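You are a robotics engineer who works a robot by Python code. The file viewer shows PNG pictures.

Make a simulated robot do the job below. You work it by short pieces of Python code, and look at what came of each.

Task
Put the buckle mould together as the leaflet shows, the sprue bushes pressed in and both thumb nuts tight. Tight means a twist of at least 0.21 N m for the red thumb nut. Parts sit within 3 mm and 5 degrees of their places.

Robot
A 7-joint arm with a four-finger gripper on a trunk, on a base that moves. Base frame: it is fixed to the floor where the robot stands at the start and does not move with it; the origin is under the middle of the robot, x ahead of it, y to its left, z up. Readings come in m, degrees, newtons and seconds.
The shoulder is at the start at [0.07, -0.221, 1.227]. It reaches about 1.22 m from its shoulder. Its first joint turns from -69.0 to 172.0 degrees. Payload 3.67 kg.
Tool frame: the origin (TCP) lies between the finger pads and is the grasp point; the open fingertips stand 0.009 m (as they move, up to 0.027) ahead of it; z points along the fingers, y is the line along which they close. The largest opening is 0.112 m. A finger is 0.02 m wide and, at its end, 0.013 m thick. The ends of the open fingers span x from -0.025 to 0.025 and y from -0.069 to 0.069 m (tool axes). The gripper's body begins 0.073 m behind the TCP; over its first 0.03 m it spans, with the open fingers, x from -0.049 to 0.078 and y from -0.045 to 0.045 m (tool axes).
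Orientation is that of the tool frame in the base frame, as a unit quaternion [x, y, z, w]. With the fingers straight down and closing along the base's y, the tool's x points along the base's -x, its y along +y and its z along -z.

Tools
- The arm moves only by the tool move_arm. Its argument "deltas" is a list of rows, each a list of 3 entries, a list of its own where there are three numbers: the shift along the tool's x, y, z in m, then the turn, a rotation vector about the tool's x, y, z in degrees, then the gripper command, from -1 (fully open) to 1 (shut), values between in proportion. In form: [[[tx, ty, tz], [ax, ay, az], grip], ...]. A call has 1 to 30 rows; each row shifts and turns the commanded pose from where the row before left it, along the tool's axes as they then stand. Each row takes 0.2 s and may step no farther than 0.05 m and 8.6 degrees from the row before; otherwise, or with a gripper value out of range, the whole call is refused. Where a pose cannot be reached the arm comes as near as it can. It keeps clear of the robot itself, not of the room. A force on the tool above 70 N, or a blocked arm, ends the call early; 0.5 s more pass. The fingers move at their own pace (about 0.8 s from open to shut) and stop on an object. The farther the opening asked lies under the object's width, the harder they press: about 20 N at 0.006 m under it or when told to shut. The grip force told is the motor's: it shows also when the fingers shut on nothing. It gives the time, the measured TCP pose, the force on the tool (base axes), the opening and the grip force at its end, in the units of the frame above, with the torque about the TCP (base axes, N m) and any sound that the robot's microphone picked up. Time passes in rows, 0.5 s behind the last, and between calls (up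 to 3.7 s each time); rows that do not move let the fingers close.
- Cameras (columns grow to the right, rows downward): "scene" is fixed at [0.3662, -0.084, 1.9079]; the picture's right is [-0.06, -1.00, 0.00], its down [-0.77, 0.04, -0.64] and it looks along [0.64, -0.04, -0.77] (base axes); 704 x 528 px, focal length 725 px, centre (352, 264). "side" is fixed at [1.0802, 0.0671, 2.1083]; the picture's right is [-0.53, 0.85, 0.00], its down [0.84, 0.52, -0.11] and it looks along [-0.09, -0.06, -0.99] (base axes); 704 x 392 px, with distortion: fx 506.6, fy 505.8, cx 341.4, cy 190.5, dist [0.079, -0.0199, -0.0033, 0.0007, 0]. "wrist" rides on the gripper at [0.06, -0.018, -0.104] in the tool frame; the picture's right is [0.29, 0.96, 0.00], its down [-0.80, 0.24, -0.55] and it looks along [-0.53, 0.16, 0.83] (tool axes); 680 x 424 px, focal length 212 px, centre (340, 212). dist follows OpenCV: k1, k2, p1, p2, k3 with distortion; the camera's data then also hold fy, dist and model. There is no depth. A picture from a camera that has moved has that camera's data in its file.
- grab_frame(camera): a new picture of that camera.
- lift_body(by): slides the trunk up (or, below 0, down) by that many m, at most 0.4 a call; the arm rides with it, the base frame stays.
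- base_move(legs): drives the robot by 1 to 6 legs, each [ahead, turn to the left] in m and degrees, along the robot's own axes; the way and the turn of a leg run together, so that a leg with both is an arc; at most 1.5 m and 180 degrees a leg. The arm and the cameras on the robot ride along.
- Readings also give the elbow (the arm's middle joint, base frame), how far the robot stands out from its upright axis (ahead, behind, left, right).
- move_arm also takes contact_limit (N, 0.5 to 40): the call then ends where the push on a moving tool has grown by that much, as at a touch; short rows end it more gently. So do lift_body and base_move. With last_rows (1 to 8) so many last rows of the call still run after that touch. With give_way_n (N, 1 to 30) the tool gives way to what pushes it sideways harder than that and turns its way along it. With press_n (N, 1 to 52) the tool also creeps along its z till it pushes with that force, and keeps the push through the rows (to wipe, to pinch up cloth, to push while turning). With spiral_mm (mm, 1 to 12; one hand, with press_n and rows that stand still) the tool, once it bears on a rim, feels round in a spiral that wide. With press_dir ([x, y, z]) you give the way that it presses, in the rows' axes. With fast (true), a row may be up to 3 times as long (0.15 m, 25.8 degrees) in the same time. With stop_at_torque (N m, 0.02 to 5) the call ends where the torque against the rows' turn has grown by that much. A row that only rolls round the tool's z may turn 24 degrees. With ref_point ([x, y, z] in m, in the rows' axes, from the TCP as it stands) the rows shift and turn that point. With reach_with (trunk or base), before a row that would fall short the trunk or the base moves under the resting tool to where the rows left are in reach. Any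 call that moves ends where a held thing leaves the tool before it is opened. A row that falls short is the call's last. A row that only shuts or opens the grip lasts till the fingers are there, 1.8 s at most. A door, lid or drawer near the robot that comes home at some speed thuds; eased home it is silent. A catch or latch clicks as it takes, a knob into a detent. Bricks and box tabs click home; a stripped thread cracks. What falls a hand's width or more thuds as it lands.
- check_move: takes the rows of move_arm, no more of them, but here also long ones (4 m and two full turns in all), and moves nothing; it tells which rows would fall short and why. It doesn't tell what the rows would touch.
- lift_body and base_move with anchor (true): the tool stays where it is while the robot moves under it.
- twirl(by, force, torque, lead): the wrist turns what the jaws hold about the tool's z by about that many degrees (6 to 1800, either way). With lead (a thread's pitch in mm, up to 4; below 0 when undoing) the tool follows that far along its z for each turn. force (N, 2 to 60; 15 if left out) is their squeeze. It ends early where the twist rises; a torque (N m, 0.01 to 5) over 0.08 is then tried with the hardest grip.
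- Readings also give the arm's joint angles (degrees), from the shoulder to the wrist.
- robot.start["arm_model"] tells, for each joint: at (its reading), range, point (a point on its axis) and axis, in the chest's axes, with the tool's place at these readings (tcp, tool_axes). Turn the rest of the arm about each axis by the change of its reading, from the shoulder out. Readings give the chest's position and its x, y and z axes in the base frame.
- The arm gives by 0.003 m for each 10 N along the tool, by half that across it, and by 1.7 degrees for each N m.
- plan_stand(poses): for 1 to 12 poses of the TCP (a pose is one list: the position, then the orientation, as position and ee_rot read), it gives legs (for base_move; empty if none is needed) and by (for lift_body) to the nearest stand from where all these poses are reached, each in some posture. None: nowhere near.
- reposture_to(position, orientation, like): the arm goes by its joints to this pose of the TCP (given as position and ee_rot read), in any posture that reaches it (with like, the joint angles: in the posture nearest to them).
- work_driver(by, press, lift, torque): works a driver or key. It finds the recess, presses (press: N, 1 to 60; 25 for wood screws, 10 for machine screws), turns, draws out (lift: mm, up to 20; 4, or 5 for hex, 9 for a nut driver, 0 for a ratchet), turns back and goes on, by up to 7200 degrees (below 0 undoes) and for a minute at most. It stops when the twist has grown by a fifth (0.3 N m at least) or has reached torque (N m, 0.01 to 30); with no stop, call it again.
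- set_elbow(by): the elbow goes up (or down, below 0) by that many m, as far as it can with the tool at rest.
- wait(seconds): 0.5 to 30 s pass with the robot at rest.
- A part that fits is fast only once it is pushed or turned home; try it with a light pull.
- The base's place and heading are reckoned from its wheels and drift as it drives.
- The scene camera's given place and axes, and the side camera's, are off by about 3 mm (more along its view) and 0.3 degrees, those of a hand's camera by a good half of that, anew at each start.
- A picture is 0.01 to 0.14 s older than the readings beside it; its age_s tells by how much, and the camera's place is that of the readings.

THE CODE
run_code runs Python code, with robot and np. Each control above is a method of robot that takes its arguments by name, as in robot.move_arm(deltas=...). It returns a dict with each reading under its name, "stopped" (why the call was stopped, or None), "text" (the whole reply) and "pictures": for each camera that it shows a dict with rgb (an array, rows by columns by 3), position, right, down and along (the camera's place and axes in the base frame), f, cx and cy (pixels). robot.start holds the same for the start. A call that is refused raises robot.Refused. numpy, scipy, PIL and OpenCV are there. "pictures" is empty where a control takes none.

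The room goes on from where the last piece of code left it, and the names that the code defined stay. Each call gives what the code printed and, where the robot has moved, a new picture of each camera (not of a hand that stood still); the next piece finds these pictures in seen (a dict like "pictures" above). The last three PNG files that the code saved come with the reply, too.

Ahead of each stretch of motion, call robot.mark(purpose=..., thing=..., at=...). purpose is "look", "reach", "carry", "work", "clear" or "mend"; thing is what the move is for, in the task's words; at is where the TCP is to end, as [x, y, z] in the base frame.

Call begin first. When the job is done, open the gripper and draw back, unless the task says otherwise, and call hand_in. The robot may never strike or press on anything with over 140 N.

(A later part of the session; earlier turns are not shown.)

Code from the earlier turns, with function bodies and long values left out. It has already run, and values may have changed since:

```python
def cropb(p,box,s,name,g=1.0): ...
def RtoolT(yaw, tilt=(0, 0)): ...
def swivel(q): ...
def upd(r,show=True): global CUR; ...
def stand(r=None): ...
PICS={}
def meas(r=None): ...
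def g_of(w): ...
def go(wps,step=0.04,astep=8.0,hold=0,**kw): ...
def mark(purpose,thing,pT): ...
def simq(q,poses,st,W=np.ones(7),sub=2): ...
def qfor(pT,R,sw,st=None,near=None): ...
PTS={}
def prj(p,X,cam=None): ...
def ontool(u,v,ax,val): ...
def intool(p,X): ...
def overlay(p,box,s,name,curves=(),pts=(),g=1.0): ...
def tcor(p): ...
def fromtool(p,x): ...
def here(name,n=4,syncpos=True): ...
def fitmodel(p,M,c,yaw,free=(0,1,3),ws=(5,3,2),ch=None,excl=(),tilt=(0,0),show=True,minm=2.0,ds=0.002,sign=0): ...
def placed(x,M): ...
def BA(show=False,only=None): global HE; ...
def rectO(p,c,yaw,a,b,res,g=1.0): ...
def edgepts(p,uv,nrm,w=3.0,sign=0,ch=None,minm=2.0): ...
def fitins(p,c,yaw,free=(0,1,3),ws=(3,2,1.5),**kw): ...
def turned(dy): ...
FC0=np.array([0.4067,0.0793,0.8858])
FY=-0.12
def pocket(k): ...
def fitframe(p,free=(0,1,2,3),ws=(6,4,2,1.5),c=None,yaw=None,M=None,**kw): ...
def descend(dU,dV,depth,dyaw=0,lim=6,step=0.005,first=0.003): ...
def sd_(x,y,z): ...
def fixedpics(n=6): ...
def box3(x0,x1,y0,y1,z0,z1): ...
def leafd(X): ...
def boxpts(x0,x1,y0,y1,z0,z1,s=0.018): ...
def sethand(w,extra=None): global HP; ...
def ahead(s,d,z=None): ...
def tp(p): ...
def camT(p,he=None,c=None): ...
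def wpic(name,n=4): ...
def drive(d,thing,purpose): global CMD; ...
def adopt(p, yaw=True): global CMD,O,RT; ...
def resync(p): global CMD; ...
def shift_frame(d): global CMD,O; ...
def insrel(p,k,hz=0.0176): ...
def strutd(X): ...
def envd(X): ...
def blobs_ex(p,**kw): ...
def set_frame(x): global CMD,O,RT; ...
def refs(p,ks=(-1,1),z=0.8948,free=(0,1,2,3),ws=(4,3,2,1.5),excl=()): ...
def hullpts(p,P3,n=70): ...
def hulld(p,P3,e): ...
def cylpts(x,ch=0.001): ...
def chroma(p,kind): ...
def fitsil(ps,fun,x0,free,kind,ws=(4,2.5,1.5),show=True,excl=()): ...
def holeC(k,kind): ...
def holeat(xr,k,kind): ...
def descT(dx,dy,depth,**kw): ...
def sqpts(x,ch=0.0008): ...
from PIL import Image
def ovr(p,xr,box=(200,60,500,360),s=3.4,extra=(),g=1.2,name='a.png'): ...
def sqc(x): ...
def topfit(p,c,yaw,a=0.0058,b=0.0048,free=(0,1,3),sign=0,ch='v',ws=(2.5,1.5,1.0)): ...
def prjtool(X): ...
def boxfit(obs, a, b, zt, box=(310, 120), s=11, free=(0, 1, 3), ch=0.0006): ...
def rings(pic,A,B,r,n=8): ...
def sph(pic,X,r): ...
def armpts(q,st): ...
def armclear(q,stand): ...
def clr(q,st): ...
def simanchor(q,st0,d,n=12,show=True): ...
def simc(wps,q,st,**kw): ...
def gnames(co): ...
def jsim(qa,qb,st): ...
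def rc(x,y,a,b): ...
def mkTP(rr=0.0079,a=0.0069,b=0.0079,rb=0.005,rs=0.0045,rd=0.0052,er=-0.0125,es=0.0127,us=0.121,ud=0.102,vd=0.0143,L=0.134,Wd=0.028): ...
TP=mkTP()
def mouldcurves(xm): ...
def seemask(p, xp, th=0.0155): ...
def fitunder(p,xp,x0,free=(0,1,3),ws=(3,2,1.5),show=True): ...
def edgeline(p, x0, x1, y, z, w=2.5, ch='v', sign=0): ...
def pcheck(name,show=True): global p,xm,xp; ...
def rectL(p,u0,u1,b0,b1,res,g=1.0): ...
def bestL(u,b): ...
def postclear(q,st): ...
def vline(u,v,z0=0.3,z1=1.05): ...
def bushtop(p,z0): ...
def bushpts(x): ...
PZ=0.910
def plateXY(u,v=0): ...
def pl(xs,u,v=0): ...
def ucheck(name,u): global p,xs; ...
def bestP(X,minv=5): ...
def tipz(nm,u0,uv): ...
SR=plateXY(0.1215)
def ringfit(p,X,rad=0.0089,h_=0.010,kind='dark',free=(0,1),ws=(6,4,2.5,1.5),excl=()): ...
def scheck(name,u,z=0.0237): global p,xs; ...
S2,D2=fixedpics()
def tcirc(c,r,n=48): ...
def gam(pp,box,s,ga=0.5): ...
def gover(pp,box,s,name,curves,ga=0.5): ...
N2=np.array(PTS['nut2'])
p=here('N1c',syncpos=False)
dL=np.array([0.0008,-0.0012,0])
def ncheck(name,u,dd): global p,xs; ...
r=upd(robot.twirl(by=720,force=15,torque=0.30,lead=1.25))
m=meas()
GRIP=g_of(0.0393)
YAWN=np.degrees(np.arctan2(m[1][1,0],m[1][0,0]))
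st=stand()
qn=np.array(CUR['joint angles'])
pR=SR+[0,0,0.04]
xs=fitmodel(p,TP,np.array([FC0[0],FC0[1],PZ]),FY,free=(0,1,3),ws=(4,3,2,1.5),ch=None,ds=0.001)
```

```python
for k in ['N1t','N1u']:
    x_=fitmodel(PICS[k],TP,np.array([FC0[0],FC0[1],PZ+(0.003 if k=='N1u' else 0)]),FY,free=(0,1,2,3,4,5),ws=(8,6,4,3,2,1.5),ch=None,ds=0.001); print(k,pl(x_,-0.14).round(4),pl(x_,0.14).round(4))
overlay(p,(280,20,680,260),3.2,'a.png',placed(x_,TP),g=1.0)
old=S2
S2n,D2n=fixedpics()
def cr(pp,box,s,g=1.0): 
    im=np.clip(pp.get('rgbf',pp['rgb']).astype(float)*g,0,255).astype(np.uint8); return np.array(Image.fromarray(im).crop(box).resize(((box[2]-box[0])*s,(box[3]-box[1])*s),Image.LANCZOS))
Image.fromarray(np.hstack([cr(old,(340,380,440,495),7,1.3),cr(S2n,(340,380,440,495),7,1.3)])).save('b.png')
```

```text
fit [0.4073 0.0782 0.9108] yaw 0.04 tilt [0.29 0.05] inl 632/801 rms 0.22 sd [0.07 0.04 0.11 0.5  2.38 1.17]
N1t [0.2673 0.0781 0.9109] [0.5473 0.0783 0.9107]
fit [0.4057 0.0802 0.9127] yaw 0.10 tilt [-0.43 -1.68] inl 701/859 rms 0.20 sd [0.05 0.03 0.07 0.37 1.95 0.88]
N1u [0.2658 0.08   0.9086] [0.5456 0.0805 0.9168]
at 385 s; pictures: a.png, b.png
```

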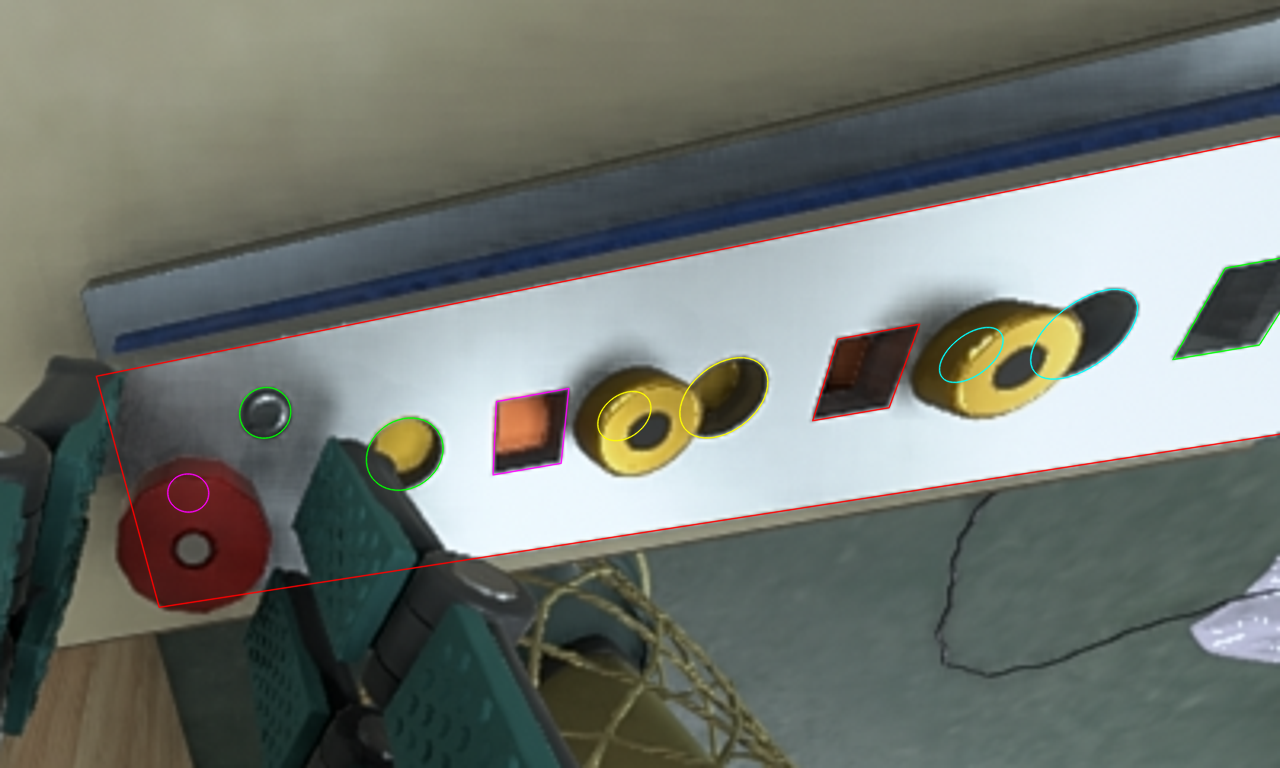

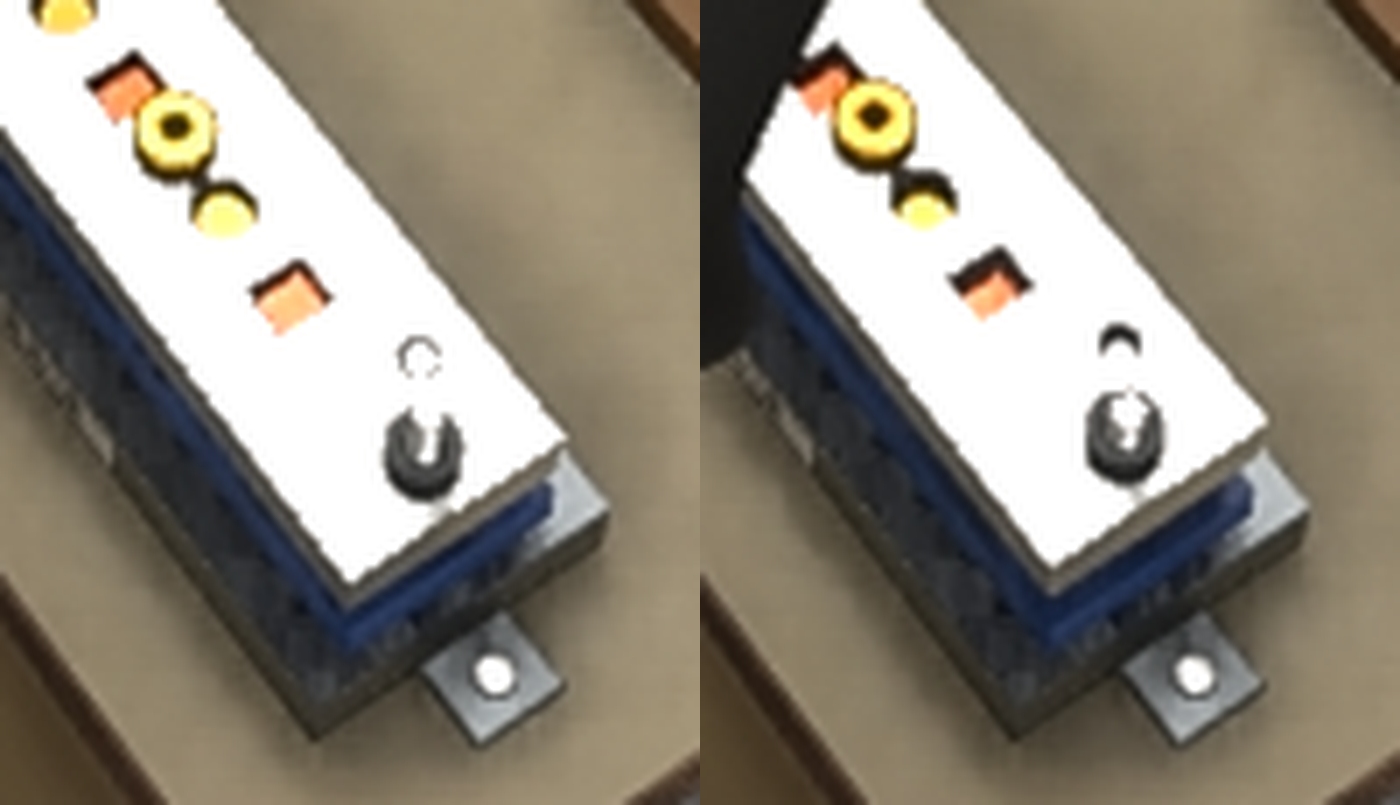

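```python
g_=globals()
for k,v in list(g_.items()):
    if k.startswith('_'): continue
    if isinstance(v,(float,np.floating)) and k[0].isupper(): print(k,round(float(v),4),end='; ')
print()
print([k for k,v in g_.items() if isinstance(v,(list,dict)) and k[0].isupper()])
print(list(PICS.keys()))
for c in TP: 
    c=np.array(c); print(c.min(0).round(4),c.max(0).round(4))
print({k:np.round(v,4).tolist() for k,v in PTS.items()})
```

```text
U 0.41; V 0.3; L1 0.5213; L2 0.4814; LW 0.2215; GRIP 0.2982; FY -0.12; ZT 0.852; IZ 0.8947; Zt 1.1; PZ 0.91; NB 0.0287; YAWN 62.0723; 
['P', 'SC', 'SD', 'W0', 'AM', 'LOG', 'CUR', 'W1', 'PICS', 'CMD', 'OBS', 'CORR', 'PTS', 'FR', 'FRM', 'BASE', 'RED', 'LINES', 'S2', 'D2', 'FH', 'INS', 'GRV', 'KEEP', 'ALLG', 'SQ', 'Mg', 'M', 'TP', 'INSO', 'M_', 'S2n', 'D2n']
['F0', 'F1', 'D1h', 'D1g', 'D1c', 'D1p', 'D1i', 'tmp', 'D2g', 'D2p', 'Bh', 'Bg', 'Bp', 'Bi', 'Bi2', 'Bi3', 'I1h', 'I1g', 'I1p', 'I1i', 'I1done', 'T1', 'T2', 'I2h', 'I2g', 'T3', 'I2p', 'I2i', 'T4', 'I3h', 'I3g', 'T5', 'I3p0', 'I3p', 'I3i', 'C1h', 'C1g', 'C1c', 'C1p', 'C1i', 'C1d', 'C2h', 'C2g', 'C2c', 'C2p', 'C2i', 'T6', 'T7', 'C3h', 'C3g', 'C3c', 'T8', 'T9', 'C3p', 'C3i', 'S2h', 'S2g', 'S2c', 'S2p', 'S2i', 'S2d', 'S3h', 'S3g', 'S3c', 'S3p', 'S3i', 'S3i2', 'S3d', 'S1h', 'S1g', 'S1c', 'S1p', 'S1i', 'S1d', 'P0', 'P1', 'P2', 'P3', 'P4', 'P5', 'P6', 'P7', 'P8', 'P9', 'P10', 'U1h', 'U1g', 'U1c', 'U1p', 'U1i', 'U1j', 'U1k', 'U2h', 'U2g', 'U2c', 'U2p', 'U2i', 'U2k', 'R1h', 'R1g', 'R1c', 'R1p', 'R1i', 'R1j', 'R1k', 'R2h', 'R2g', 'R2c', 'sp2a', 'sp2b', 'sp2c', 'sp2d', 'sp2e', 'sp2f', 'N1h', 'N1g', 'N1c', 'N1p', 'N1i', 'N1j', 'N1t', 'N1u']
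[-0.134 -0.028  0.   ] [0.134 0.028 0.   ]
[-0.0824 -0.0079  0.    ] [-0.0666  0.0079  0.    ]
[-0.0204 -0.0079  0.    ] [-0.0046  0.0079  0.    ]
[ 0.0416 -0.0079  0.    ] [0.0574 0.0079 0.    ]
[-0.0562 -0.0079  0.    ] [-0.0424  0.0079  0.    ]
[ 0.0058 -0.0079  0.    ] [0.0196 0.0079 0.    ]
[ 0.0678 -0.0079  0.    ] [0.0816 0.0079 0.    ]
[-0.036 -0.005  0.   ] [-0.026  0.005  0.   ]
[ 0.026 -0.005  0.   ] [0.036 0.005 0.   ]
[-0.1255 -0.0045  0.    ] [-0.1165  0.0045  0.    ]
[ 0.1165 -0.0045  0.    ] [0.1255 0.0045 0.    ]
[-0.1072  0.0091  0.    ] [-0.0968  0.0195  0.    ]
[0.0968 0.0091 0.    ] [0.1072 0.0195 0.    ]
{'holeR': [0.5092, 0.093, 0.8727], 'holeL': [0.305, 0.0939, 0.8727], 'cFR': [0.5466, 0.0394, 0.8727], 'cFL': [0.2677, 0.0401, 0.8727], 'cBL': [0.2678, 0.1194, 0.8727], 'cBR': [0.5469, 0.119, 0.8728], 'tab': [0.5686, 0.0675, 0.8556], 'tab2': [0.5697, 0.0919, 0.854], 'hold': [0.4281, 0.2091, 0.8681], 'hold2': [0.4274, 0.2496, 0.8665], 'dow1': [0.4426, 0.2288, 0.9071], 'dow2': [0.4825, 0.2282, 0.9092], 'bush1': [0.5174, 0.2287, 0.8794], 'bush2': [0.5576, 0.2288, 0.8786], 'nut1': [0.1489, 0.1775, 0.8673], 'nut2': [0.2247, 0.2329, 0.8674], 'sp1': [0.2686, 0.1612, 0.8624], 'sp2': [0.1832, 0.0551, 0.8623], 'bl1': [0.0576, 0.0783, 0.8655], 'bl2': [0.0716, 0.0978, 0.8659], 'bl3': [0.0688, 0.3014, 0.8655], 'bl4': [0.0544, 0.3204, 0.8655], 'i1b': [0.3198, 0.2118, 0.8733], 'i1c': [0.3306, 0.2415, 0.8735], 'i1d': [0.3825, 0.2207, 0.8736], 'i1r': [0.3393, 0.221, 0.8742], 'i1s': [0.3631, 0.2117, 0.8741], 'lf10': [0.3448, 0.3228, 0.9329], 'lfn': [0.3729, 0.3135, 0.9178], 'lfn2': [0.4387, 0.306, 0.9042], 'core1': [0.4799, 0.1623, 0.8781], 'hole1': [0.4423, 0.2291, 0.8681], 'lfA': [0.3373, 0.3055, 0.9005], 'lfB': [0.2711, 0.3136, 0.9136], 'lfg1': [0.2535, 0.285, 0.8639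], 'lfg2': [0.356, 0.283, 0.8666], 'lfg0': [0.1559, 0.2838, 0.8654], 'lfc': [0.1479, 0.2798, 0.8593]}
at 385 s; pictures: none, as the robot has not moved
```

```python
for nm in ['FR','FRM','BASE','INS','INSO']:
    print(nm)
    try:
        for c in g_[nm]:
            c=np.array(c); print('  ',c.min(0).round(4),c.max(0).round(4))
    except Exception as e: print(e, g_[nm])
for k in ['S1d','P0','P1','P5','P6','P7','I3i','C1d']: print(k,tp(PICS[k])[0].round(3))
cropb(PICS['S1d'],(0,0,680,300),2.2,'a.png',g=1.3)
cropb(PICS['I3i'],(0,0,680,300),2.2,'b.png',g=1.3)
cropb(PICS['P6'],(0,0,680,300),2.2,'c.png',g=1.3)
```

```text
FR
ufunc 'minimum' did not contain a loop with signature matching types (dtype('<U1'), dtype('<U1')) -> None {'L': 0.134, 'W': 0.028, 'pl': 0.02825, 'pw': 0.01625, 'pitch': 0.062}
FRM
   [-0.134 -0.028  0.   ] [0.134 0.028 0.   ]
   [-0.0902 -0.0162  0.    ] [-0.0338  0.0162  0.    ]
   [-0.0282 -0.0162  0.    ] [0.0282 0.0162 0.    ]
   [ 0.0338 -0.0162  0.    ] [0.0902 0.0162 0.    ]
BASE
   [-0.14 -0.04  0.  ] [0.14 0.04 0.  ]
INS
   [-0.028  -0.0158  0.    ] [0.028  0.0158 0.    ]
   [-0.0203 -0.0078  0.    ] [-0.0047  0.0078  0.    ]
   [ 0.006  -0.0078  0.    ] [0.0194 0.0078 0.    ]
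INSO
   [-0.0908 -0.0158  0.    ] [-0.0332  0.0158  0.    ]
   [-0.0288 -0.0158  0.    ] [0.0288 0.0158 0.    ]
   [ 0.0332 -0.0158  0.    ] [0.0908 0.0158 0.    ]
S1d [0.358 0.098 0.933]
P0 [0.398 0.249 1.121]
P1 [0.415 0.534 0.939]
P5 [0.413 0.532 0.941]
P6 [0.394 0.234 1.126]
P7 [0.408 0.077 1.01 ]
I3i [0.406 0.081 0.913]
C1d [0.441 0.081 0.976]
at 385 s; pictures: a.png, b.png, c.png
```

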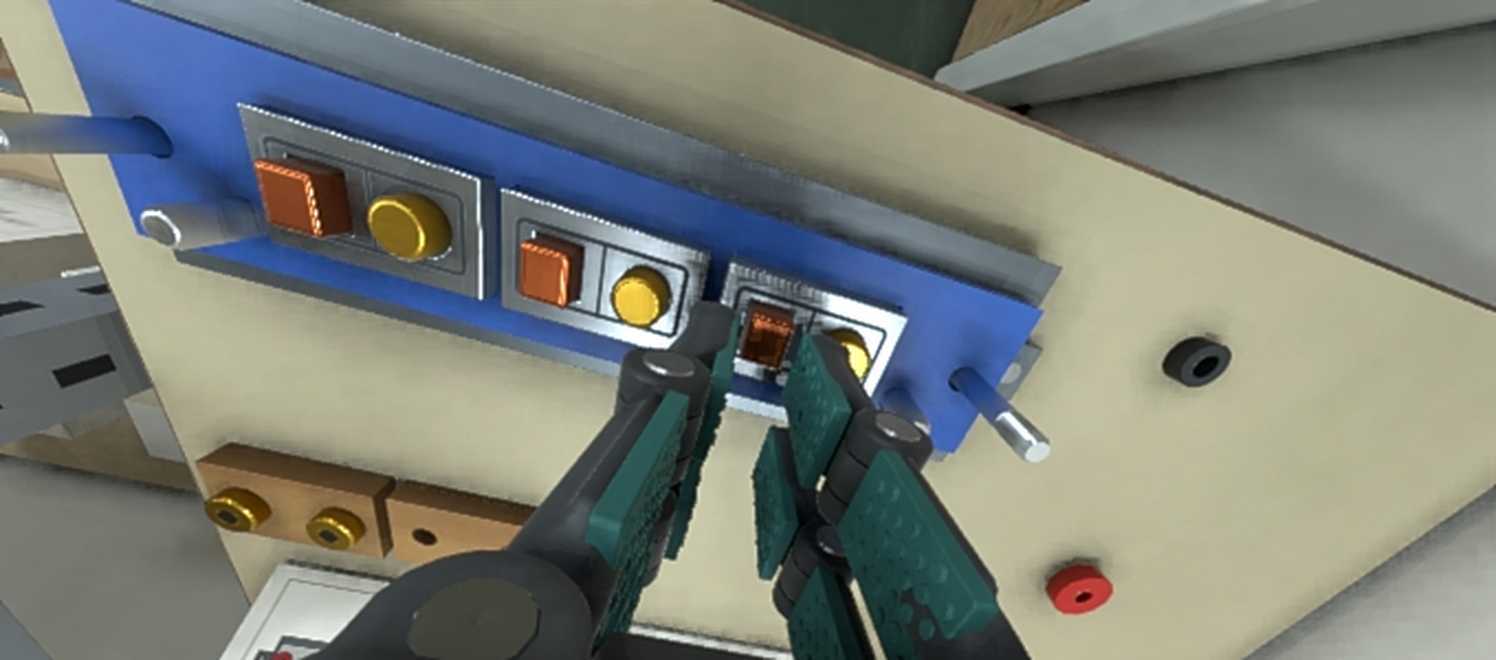

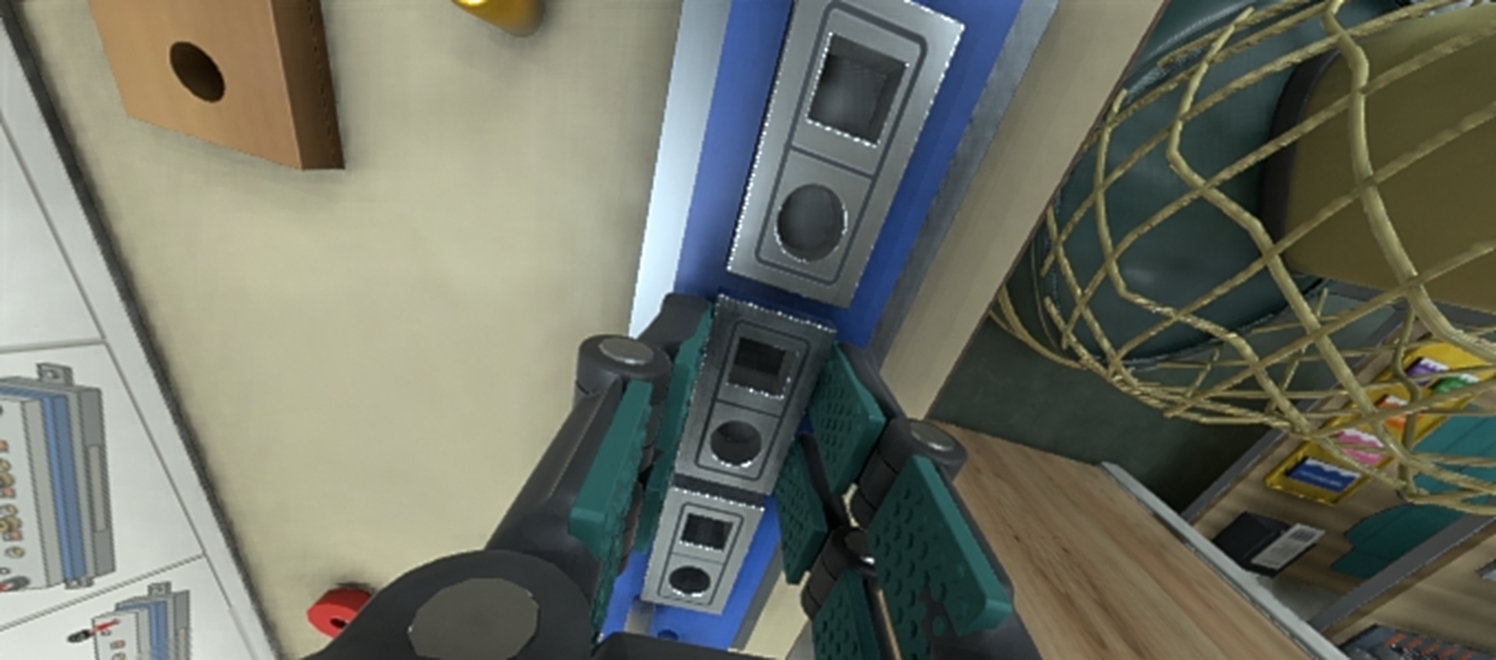

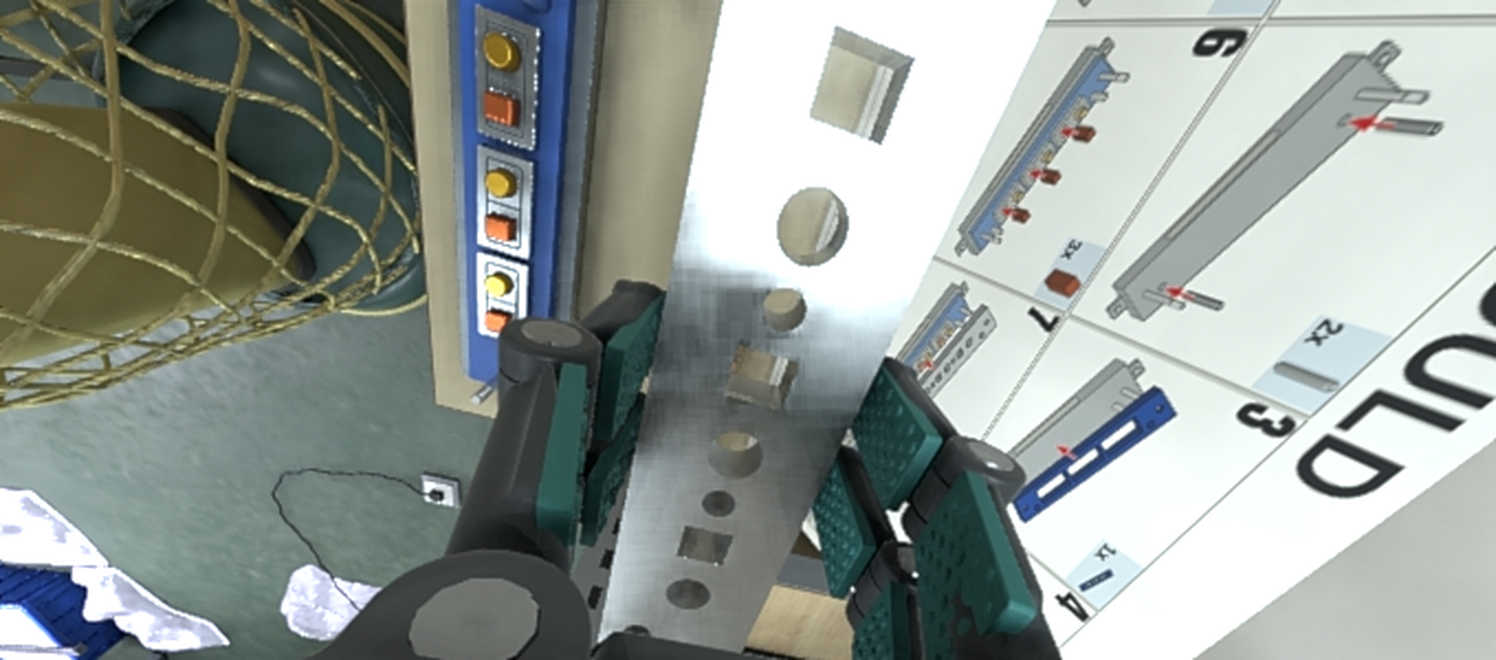

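```python
def rollrows(deg,g):
    n=int(np.ceil(abs(deg)/23.9)); return [[[0,0,0],[0,0,deg/n],float(g)]]*n
def grow(g): return [[[0,0,0],[0,0,0],float(g)]]
def yawnow():
    m=meas(); return np.degrees(np.arctan2(m[1][1,0],m[1][0,0]))%360
def raw(rows,**kw):
    global GRIP
    r=upd(robot.move_arm(deltas=rows,**kw)); GRIP=rows[-1][2]; q=np.array(r['joint angles'])
    print('   T',meas()[0].round(4),'yaw %.1f'%yawnow(),'clear',postclear(q,stand()),[l for l in r['text'].split('\n') if l.startswith(('joints allow','sound','heard','mean','stopped'))]); return r
def tiltcheck(name,dz=0.002):
    global p,xs
    p=here(name,syncpos=False); best=None
    xs=fitmodel(p,TP,np.array([FC0[0],FC0[1],PZ+dz]),FY,free=(0,1,2,3,4,5),ws=(10,8,6,4,3,2,1.5),ch=None,ds=0.001)
    print('ends',pl(xs,-0.134).round(4),pl(xs,0.134).round(4),'right-left mm %.1f'%((pl(xs,0.134)-pl(xs,-0.134))[2]*1e3))
    overlay(p,(0,0,680,300),2.2,'a.png',placed(xs,TP),g=1.0)
GO=g_of(0.040)
rows=rollrows(140,GO)+grow(1.0)+rollrows(-140,1.0)
print(robot.check_move(deltas=rows)['text'])
mark('mend','red thumb nut 1',meas()[0])
r=raw(rows)
tiltcheck('N1v')
```

```text
every row is in reach
t 388.5 stop None pos [ 1.0537 -0.0569  0.9454] F [-1.8, -3.0, 0.4] T [-0.14, 0.05, -0.01] w 0.0256 20.1 q [133.5, 17.7, 15.3, 108.4, -43.5, -35.4, -73.2] sw 23
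   T [0.2858 0.0795 0.9454] yaw 62.1 clear (281, 101) ["joints allow a turn about the tool's z of: [200.0, -120.0]"]
   pic pose [0.2873 0.0793 0.9459] minus cmd [ 2.1 -0.1 -2.3]
fit [0.4077 0.0797 0.9115] yaw 0.05 tilt [-0.49 -0.82] inl 718/869 rms 0.21 sd [0.07 0.03 0.1  0.38 2.23 0.94]
ends [0.2737 0.0795 0.9096] [0.5417 0.0798 0.9134] right-left mm 3.8
at 389 s; pictures: scene, wrist, side, a.png
```

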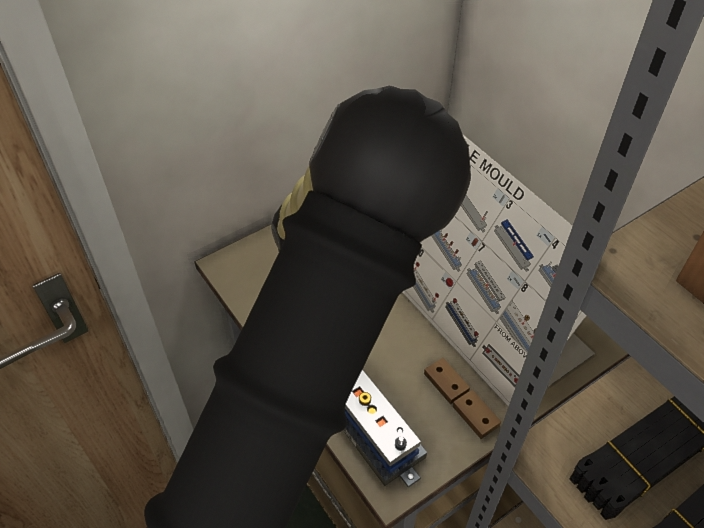

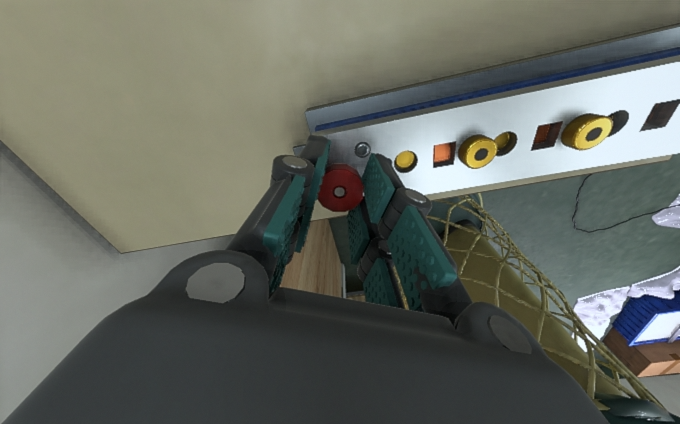

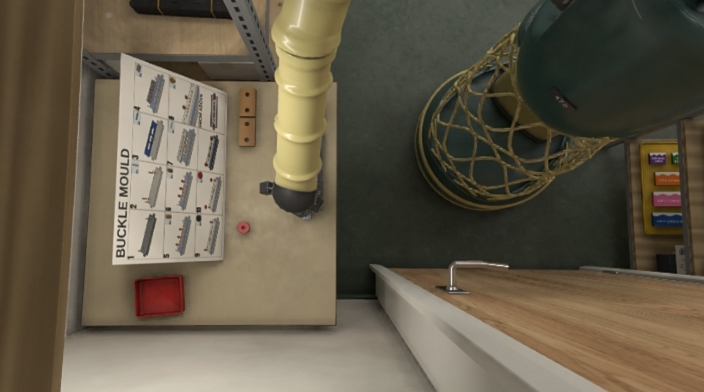

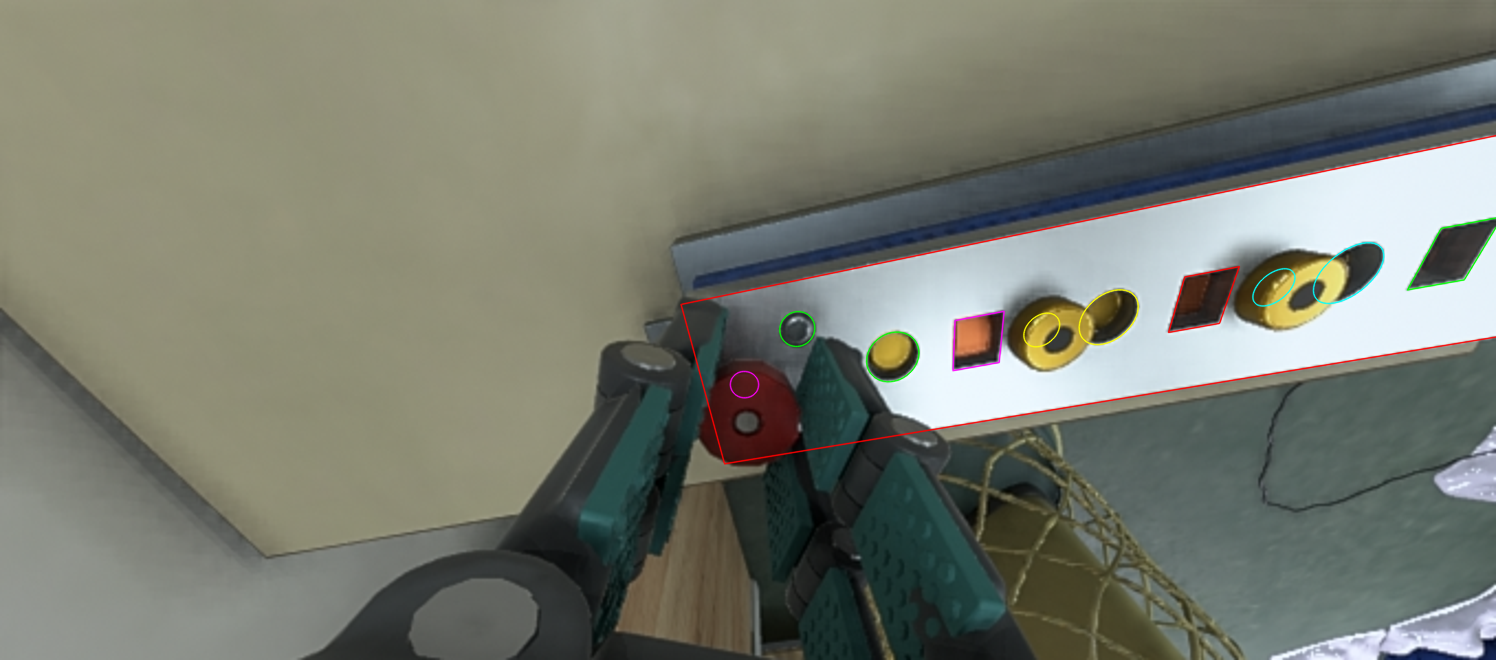

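```python
r=raw(grow(GO)+rollrows(140,GO)+grow(1.0)+rollrows(-140,1.0)+grow(GO))
tiltcheck('N1w',0.0005)
S2n,D2n=fixedpics()
Image.fromarray(np.hstack([cr(old,(340,380,440,495),7,1.3),cr(S2n,(340,380,440,495),7,1.3)])).save('b.png')
```

```text
t 392.9 stop None pos [ 1.0542 -0.056   0.9454] F [0.0, 0.0, 0.1] T [-0.01, 0.02, 0.01] w 0.0398 0.1 q [133.4, 17.9, 15.5, 108.4, -43.6, -35.5, -72.9] sw 24
   T [0.2849 0.079  0.9454] yaw 61.7 clear (282, 100) ["joints allow a turn about the tool's z of: [200.0, -120.0]"]
   pic pose [0.2842 0.0778 0.947 ] minus cmd [-1.1 -1.6 -1.2]
fit [0.4056 0.0785 0.911 ] yaw -0.01 tilt [-0.47  0.08] inl 728/892 rms 0.20 sd [0.05 0.03 0.08 0.37 2.02 0.84]
ends [0.2716 0.0785 0.9112] [0.5396 0.0785 0.9108] right-left mm -0.4
at 393 s; pictures: scene, wrist, side, a.png, b.png
```

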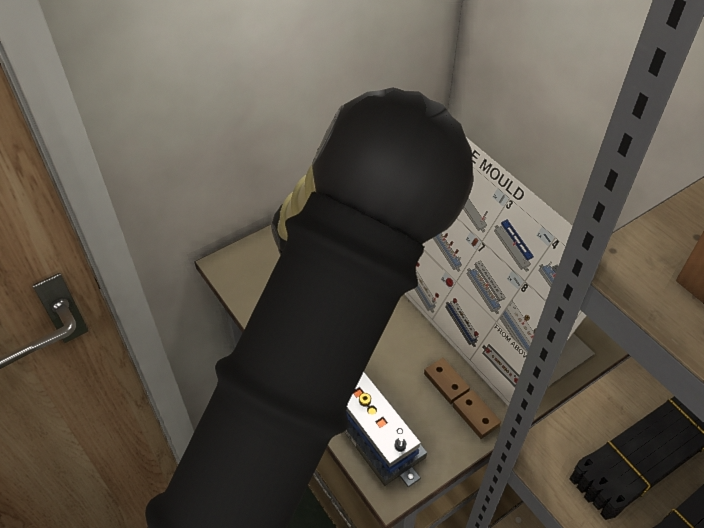

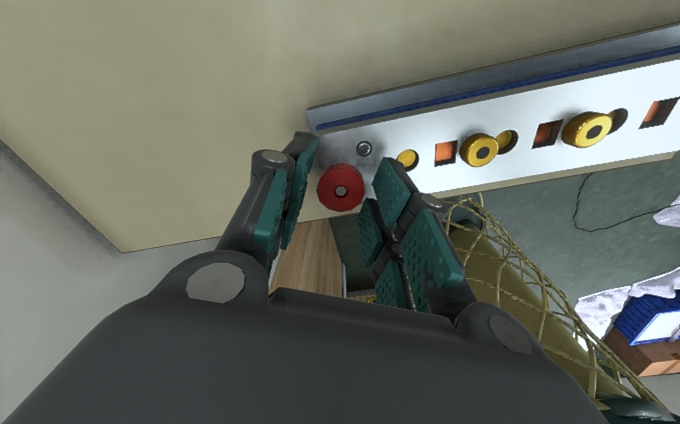

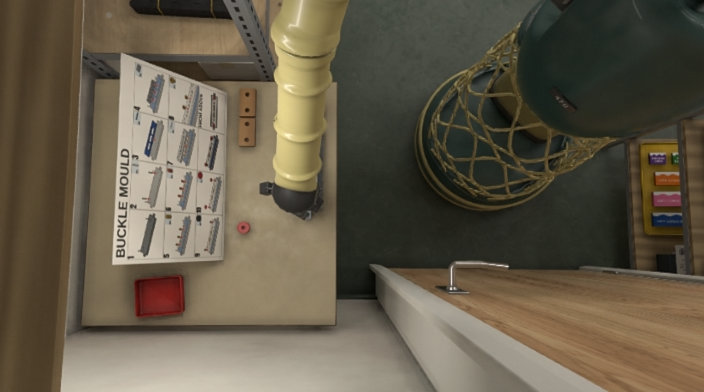

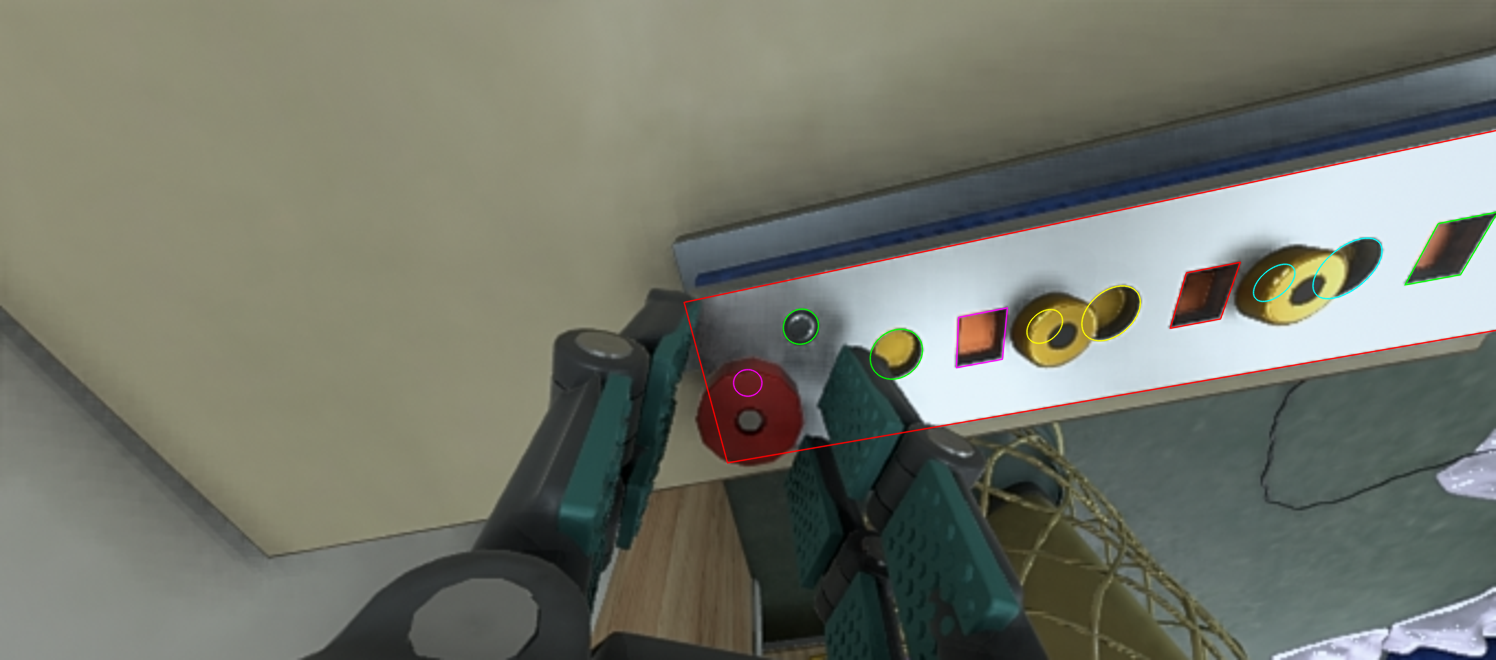

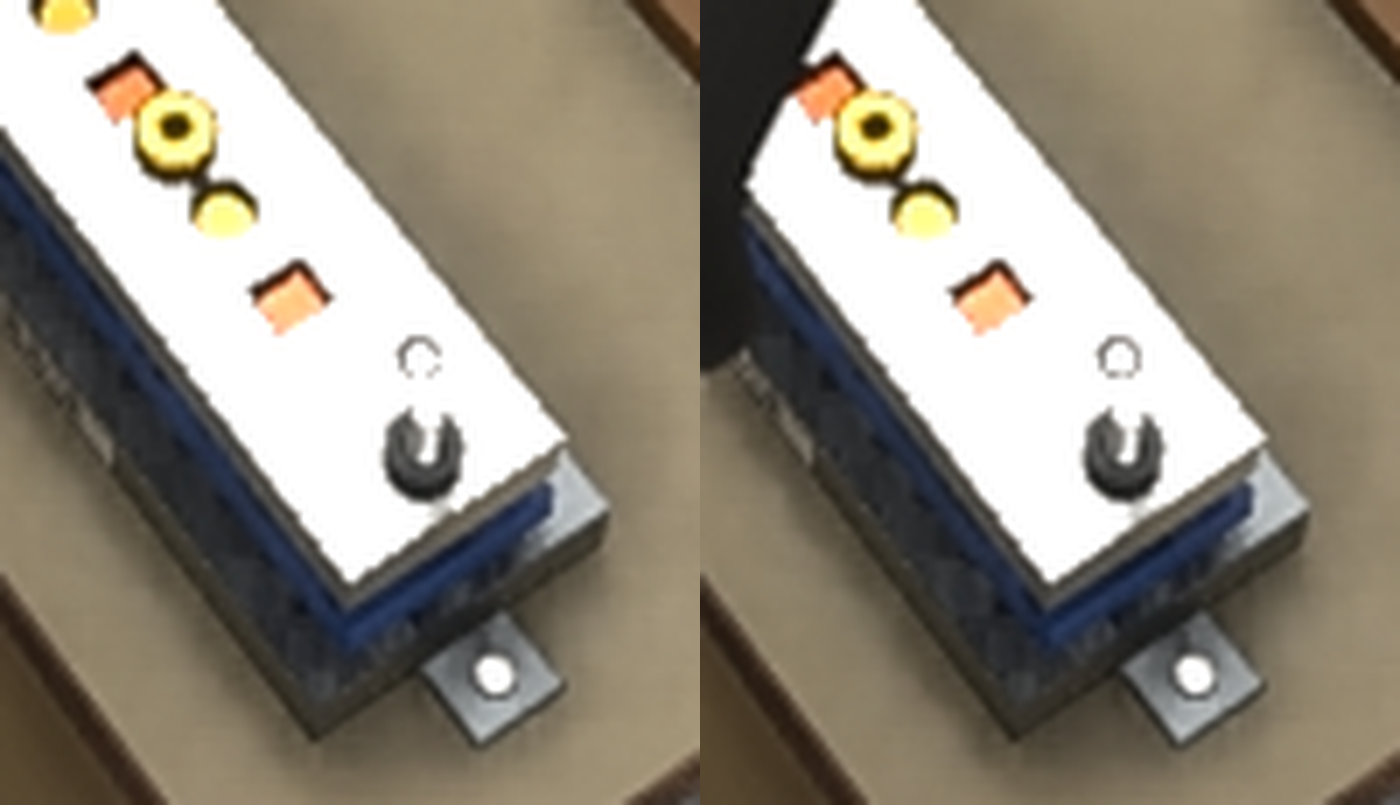

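```python
m=meas(); CMD=[m[0]+[0,0,0.003],RtoolT(yawnow())]
st=stand(); qn=np.array(CUR['joint angles']); sethand(0.046)
def simroll(q,P,y0,y1):
    ys=np.linspace(y0,y1,15)[1:]; qs=simq(q,[(P,RtoolT(y)) for y in ys],st)
    for y,x in list(zip(ys,qs))[1::2]: print('   ',int(y),x.round(0),'sw %.0f'%swivel(x),postclear(x,st))
    return qs[-1]
for yw in [345,360]:
    print('yaw',yw)
    hv=np.array([N2[0],N2[1],0.918])
    wps=[(CMD[0]+[0,0,0.028],None),((CMD[0]+hv)/2+[0,0,0.035],RtoolT((422+yw)/2)),(hv+[0.004,-0.01,0.02],RtoolT(yw+6)),(hv,RtoolT(yw)),(hv-[0,0,0.036],)]
    qa=simc(wps,qn,st)
    qb=simc([(hv+[0.003,-0.003,0.01],),(hv+[0.07,-0.04,0.06],),(SR+[-0.03,0.015,0.066],),(SR+[0,0,0.063],),(SR+[0,0,0.042],)],qa,st); print(postclear(qb,st))
    qc=simroll(qb,SR+[0,0,0.04],yw,yw-140)
```

```text
yaw 345
path n=13 {'rw': 358, 'rack': 102, 'leaf': 90, 'shelf': 168} hand 0 leaf lim 33 sw 10 [120.  10.   6.  81. -16. -40. -26.]
path n=12 {'rw': 359, 'rack': 70, 'leaf': 101, 'shelf': 167} hand 10 leaf lim 16 sw 7 [147.  18. -13. 127. -25. -18. -29.]
(53, 70)
    325 [146.  15. -14. 127. -15. -17. -18.] sw 4 (64, 71)
    305 [145.  13. -16. 127.  -6. -16.  -7.] sw 2 (67, 71)
    285 [145.  11. -17. 127.   4. -16.   4.] sw -1 (61, 71)
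    265 [144.   9. -18. 127.  13. -16.  16.] sw -4 (62, 71)
    245 [143.   6. -19. 127.  23. -17.  27.] sw -7 (61, 71)
    225 [142.   4. -21. 127.  32. -19.  38.] sw -10 (65, 71)
    205 [141.   1. -23. 127.  41. -21.  50.] sw -13 (62, 71)
yaw 360
path n=11 {'rw': 358, 'rack': 102, 'leaf': 90, 'shelf': 163} hand 4 leaf lim 35 sw 14 [119.  12.   9.  81. -21. -40. -37.]
path n=12 {'rw': 359, 'rack': 68, 'leaf': 101, 'shelf': 160} hand 15 leaf lim 16 sw 10 [147.  20. -12. 127. -31. -19. -38.]
(33, 68)
    340 [146.  17. -13. 127. -22. -17. -27.] sw 6 (59, 70)
    320 [146.  15. -15. 127. -13. -16. -15.] sw 4 (67, 71)
    300 [145.  12. -16. 127.  -3. -16.  -4.] sw 1 (66, 71)
    280 [145.  10. -17. 127.   7. -16.   7.] sw -2 (60, 71)
    260 [144.   8. -18. 127.  16. -17.  18.] sw -5 (64, 71)
    240 [143.   6. -20. 127.  26. -18.  29.] sw -8 (61, 71)
    220 [142.   3. -21. 127.  35. -19.  41.] sw -11 (66, 71)
at 393 s; pictures: none, as the robot has not moved
```

```python
sethand(0.038); yw=360
hv=np.array([N2[0],N2[1],0.918])
wps=[(CMD[0]+[0,0,0.028],None),((CMD[0]+hv)/2+[0,0,0.035],RtoolT((422+yw)/2)),(hv+[0.004,-0.01,0.02],RtoolT(yw+6)),(hv,RtoolT(yw)),(hv-[0,0,0.036],)]
qa=simc(wps,qn,st)
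qb=simc([(hv+[0.003,-0.003,0.01],),(hv+[0.07,-0.04,0.06],RtoolT(345)),(SR+[-0.03,0.015,0.066],RtoolT(304)),(SR+[0,0,0.063],RtoolT(300)),(SR+[0,0,0.042],)],qa,st); print(postclear(qb,st))
simroll(qb,SR+[0,0,0.04],300,500); simroll(qb,SR+[0,0,0.04],300,100)
p=PICS['N1p']; cropb(p,(60,60,220,200),6,'a.png',g=1.0)
print('nut2',[ (k,prj(PICS[k],N2)[0].round(0)) for k in ['N1p','N1i','N1h']])
o=ontool
for k,uv in [('N1h',(205,92)),('N1p',(103,158))]:
    pp=PICS[k]; t,R=tcor(pp); a_=fromtool(pp,ontool(uv[0],uv[1],2,0.0)); b_=fromtool(pp,ontool(uv[0],uv[1],2,0.05)); print(k,'leaflet corner',(a_+(b_-a_)*(0.853-a_[2])/(b_[2]-a_[2])).round(4))
```

```text
path n=11 {'rw': 358, 'rack': 102, 'leaf': 90, 'shelf': 163} hand 7 leaf lim 35 sw 14 [119.  12.   9.  81. -21. -40. -37.]
path n=12 {'rw': 359, 'rack': 71, 'leaf': 101, 'shelf': 165} hand 18 leaf lim 16 sw 1 [146.  13. -16. 127.  -5. -16.  -3.]
(68, 71)
    328 [146.  16. -14. 127. -18. -17. -19.] sw 5 (64, 71)
    357 [147.  20. -12. 127. -32. -19. -35.] sw 10 (37, 68)
    385 [148.  24. -10. 127. -45. -22. -52.] sw 15 (29, 62)
    414 [149.  30.  -7. 127. -56. -26. -71.] sw 22 (37, 53)
    442 [150.  36.  -4. 127. -64. -32. -93.] sw 29 (62, 45)
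    471 [ 150.   41.   -0.  127.  -70.  -37. -118.] sw 35 (63, 39)
    500 [ 150.   46.    2.  127.  -74.  -42. -144.] sw 40 (68, 36)
    271 [144.  10. -17. 127.   9. -16.  13.] sw -2 (60, 71)
    242 [143.   6. -19. 127.  22. -17.  29.] sw -7 (61, 71)
    214 [142.   3. -22. 127.  36. -19.  46.] sw -11 (65, 71)
    185 [140.  -2. -24. 127.  48. -23.  64.] sw -17 (63, 71)
    157 [137.  -7. -28. 127.  58. -28.  83.] sw -23 (61, 71)
    128 [134. -12. -32. 127.  66. -33. 106.] sw -30 (70, 71)
    100 [132. -16. -35. 127.  71. -38. 132.] sw -36 (60, 71)
nut2 [('N1p', array([155., 115.])), ('N1i', array([142., 115.])), ('N1h', array([325.,  -6.]))]
N1h leaflet corner [0.1426 0.2806 0.853 ]
N1p leaflet corner [0.1401 0.284  0.853 ]
at 393 s; pictures: a.png
```

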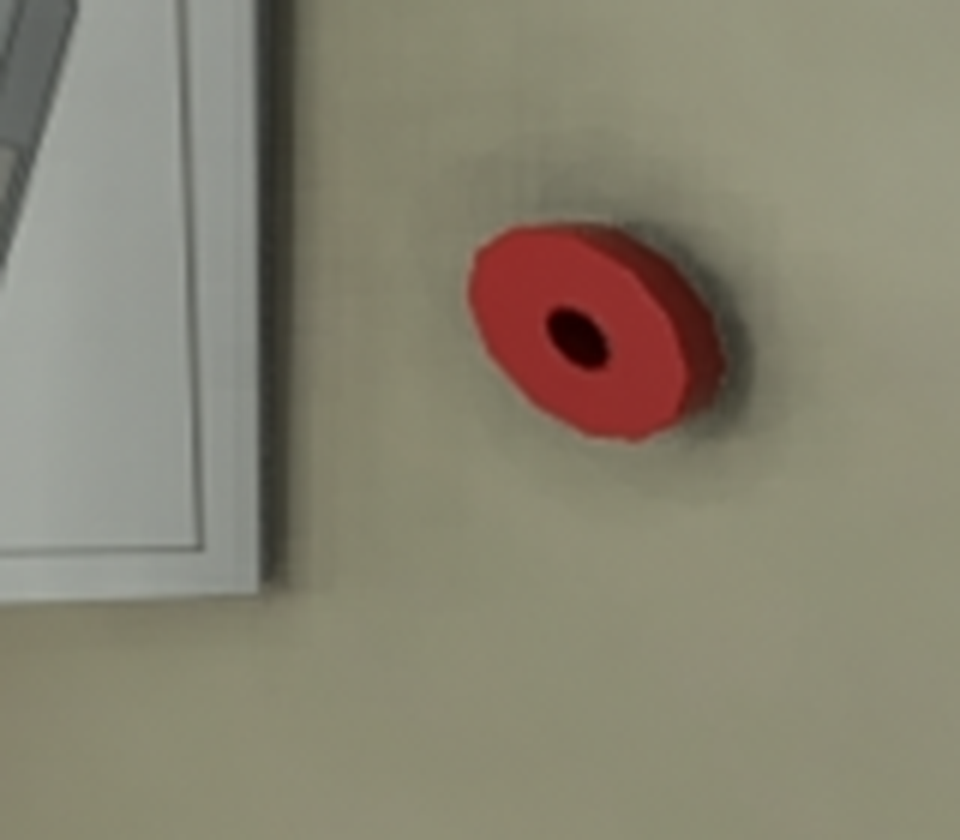

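```python
GRIP=GO
mark('reach','red thumb nut 2',[N2[0],N2[1],0.881])
r=go(wps[:4],astep=8.4,hold=1)
p=here('N2h',syncpos=False)
a=ringfit(p,N2,rad=0.0146,h_=0.010,kind='cu')
```

```text
t 395.5 stop None pos [ 1.1875 -0.1559  0.9126] F [-0.2, 0.0, -0.4] T [-0.02, -0.01, -0.03] w 0.0398 0.1 q [121.8, 12.2, 8.6, 81.5, -20.3, -42.7, -37.8] sw 14
   T [0.2267 0.2351 0.9126] err mm [ 2.   2.2 -5.4] deg [-0.39 -0.12  0.28] FT [ 0.2 -0.1 -0.4] TT [ 0.02 -0.   -0.03] chestz 1.2279 []
   pic pose [0.2253 0.2336 0.9121] minus cmd [ 0.7  0.7 -5.9]
sil [0.2231 0.2319 0.8674 0.8574 0.0146] n 70 inl 63 sd [0.11 0.11]
in tool [-0.0024  0.0015  0.0447]
at 395 s; pictures: scene, wrist, side, a.png
```

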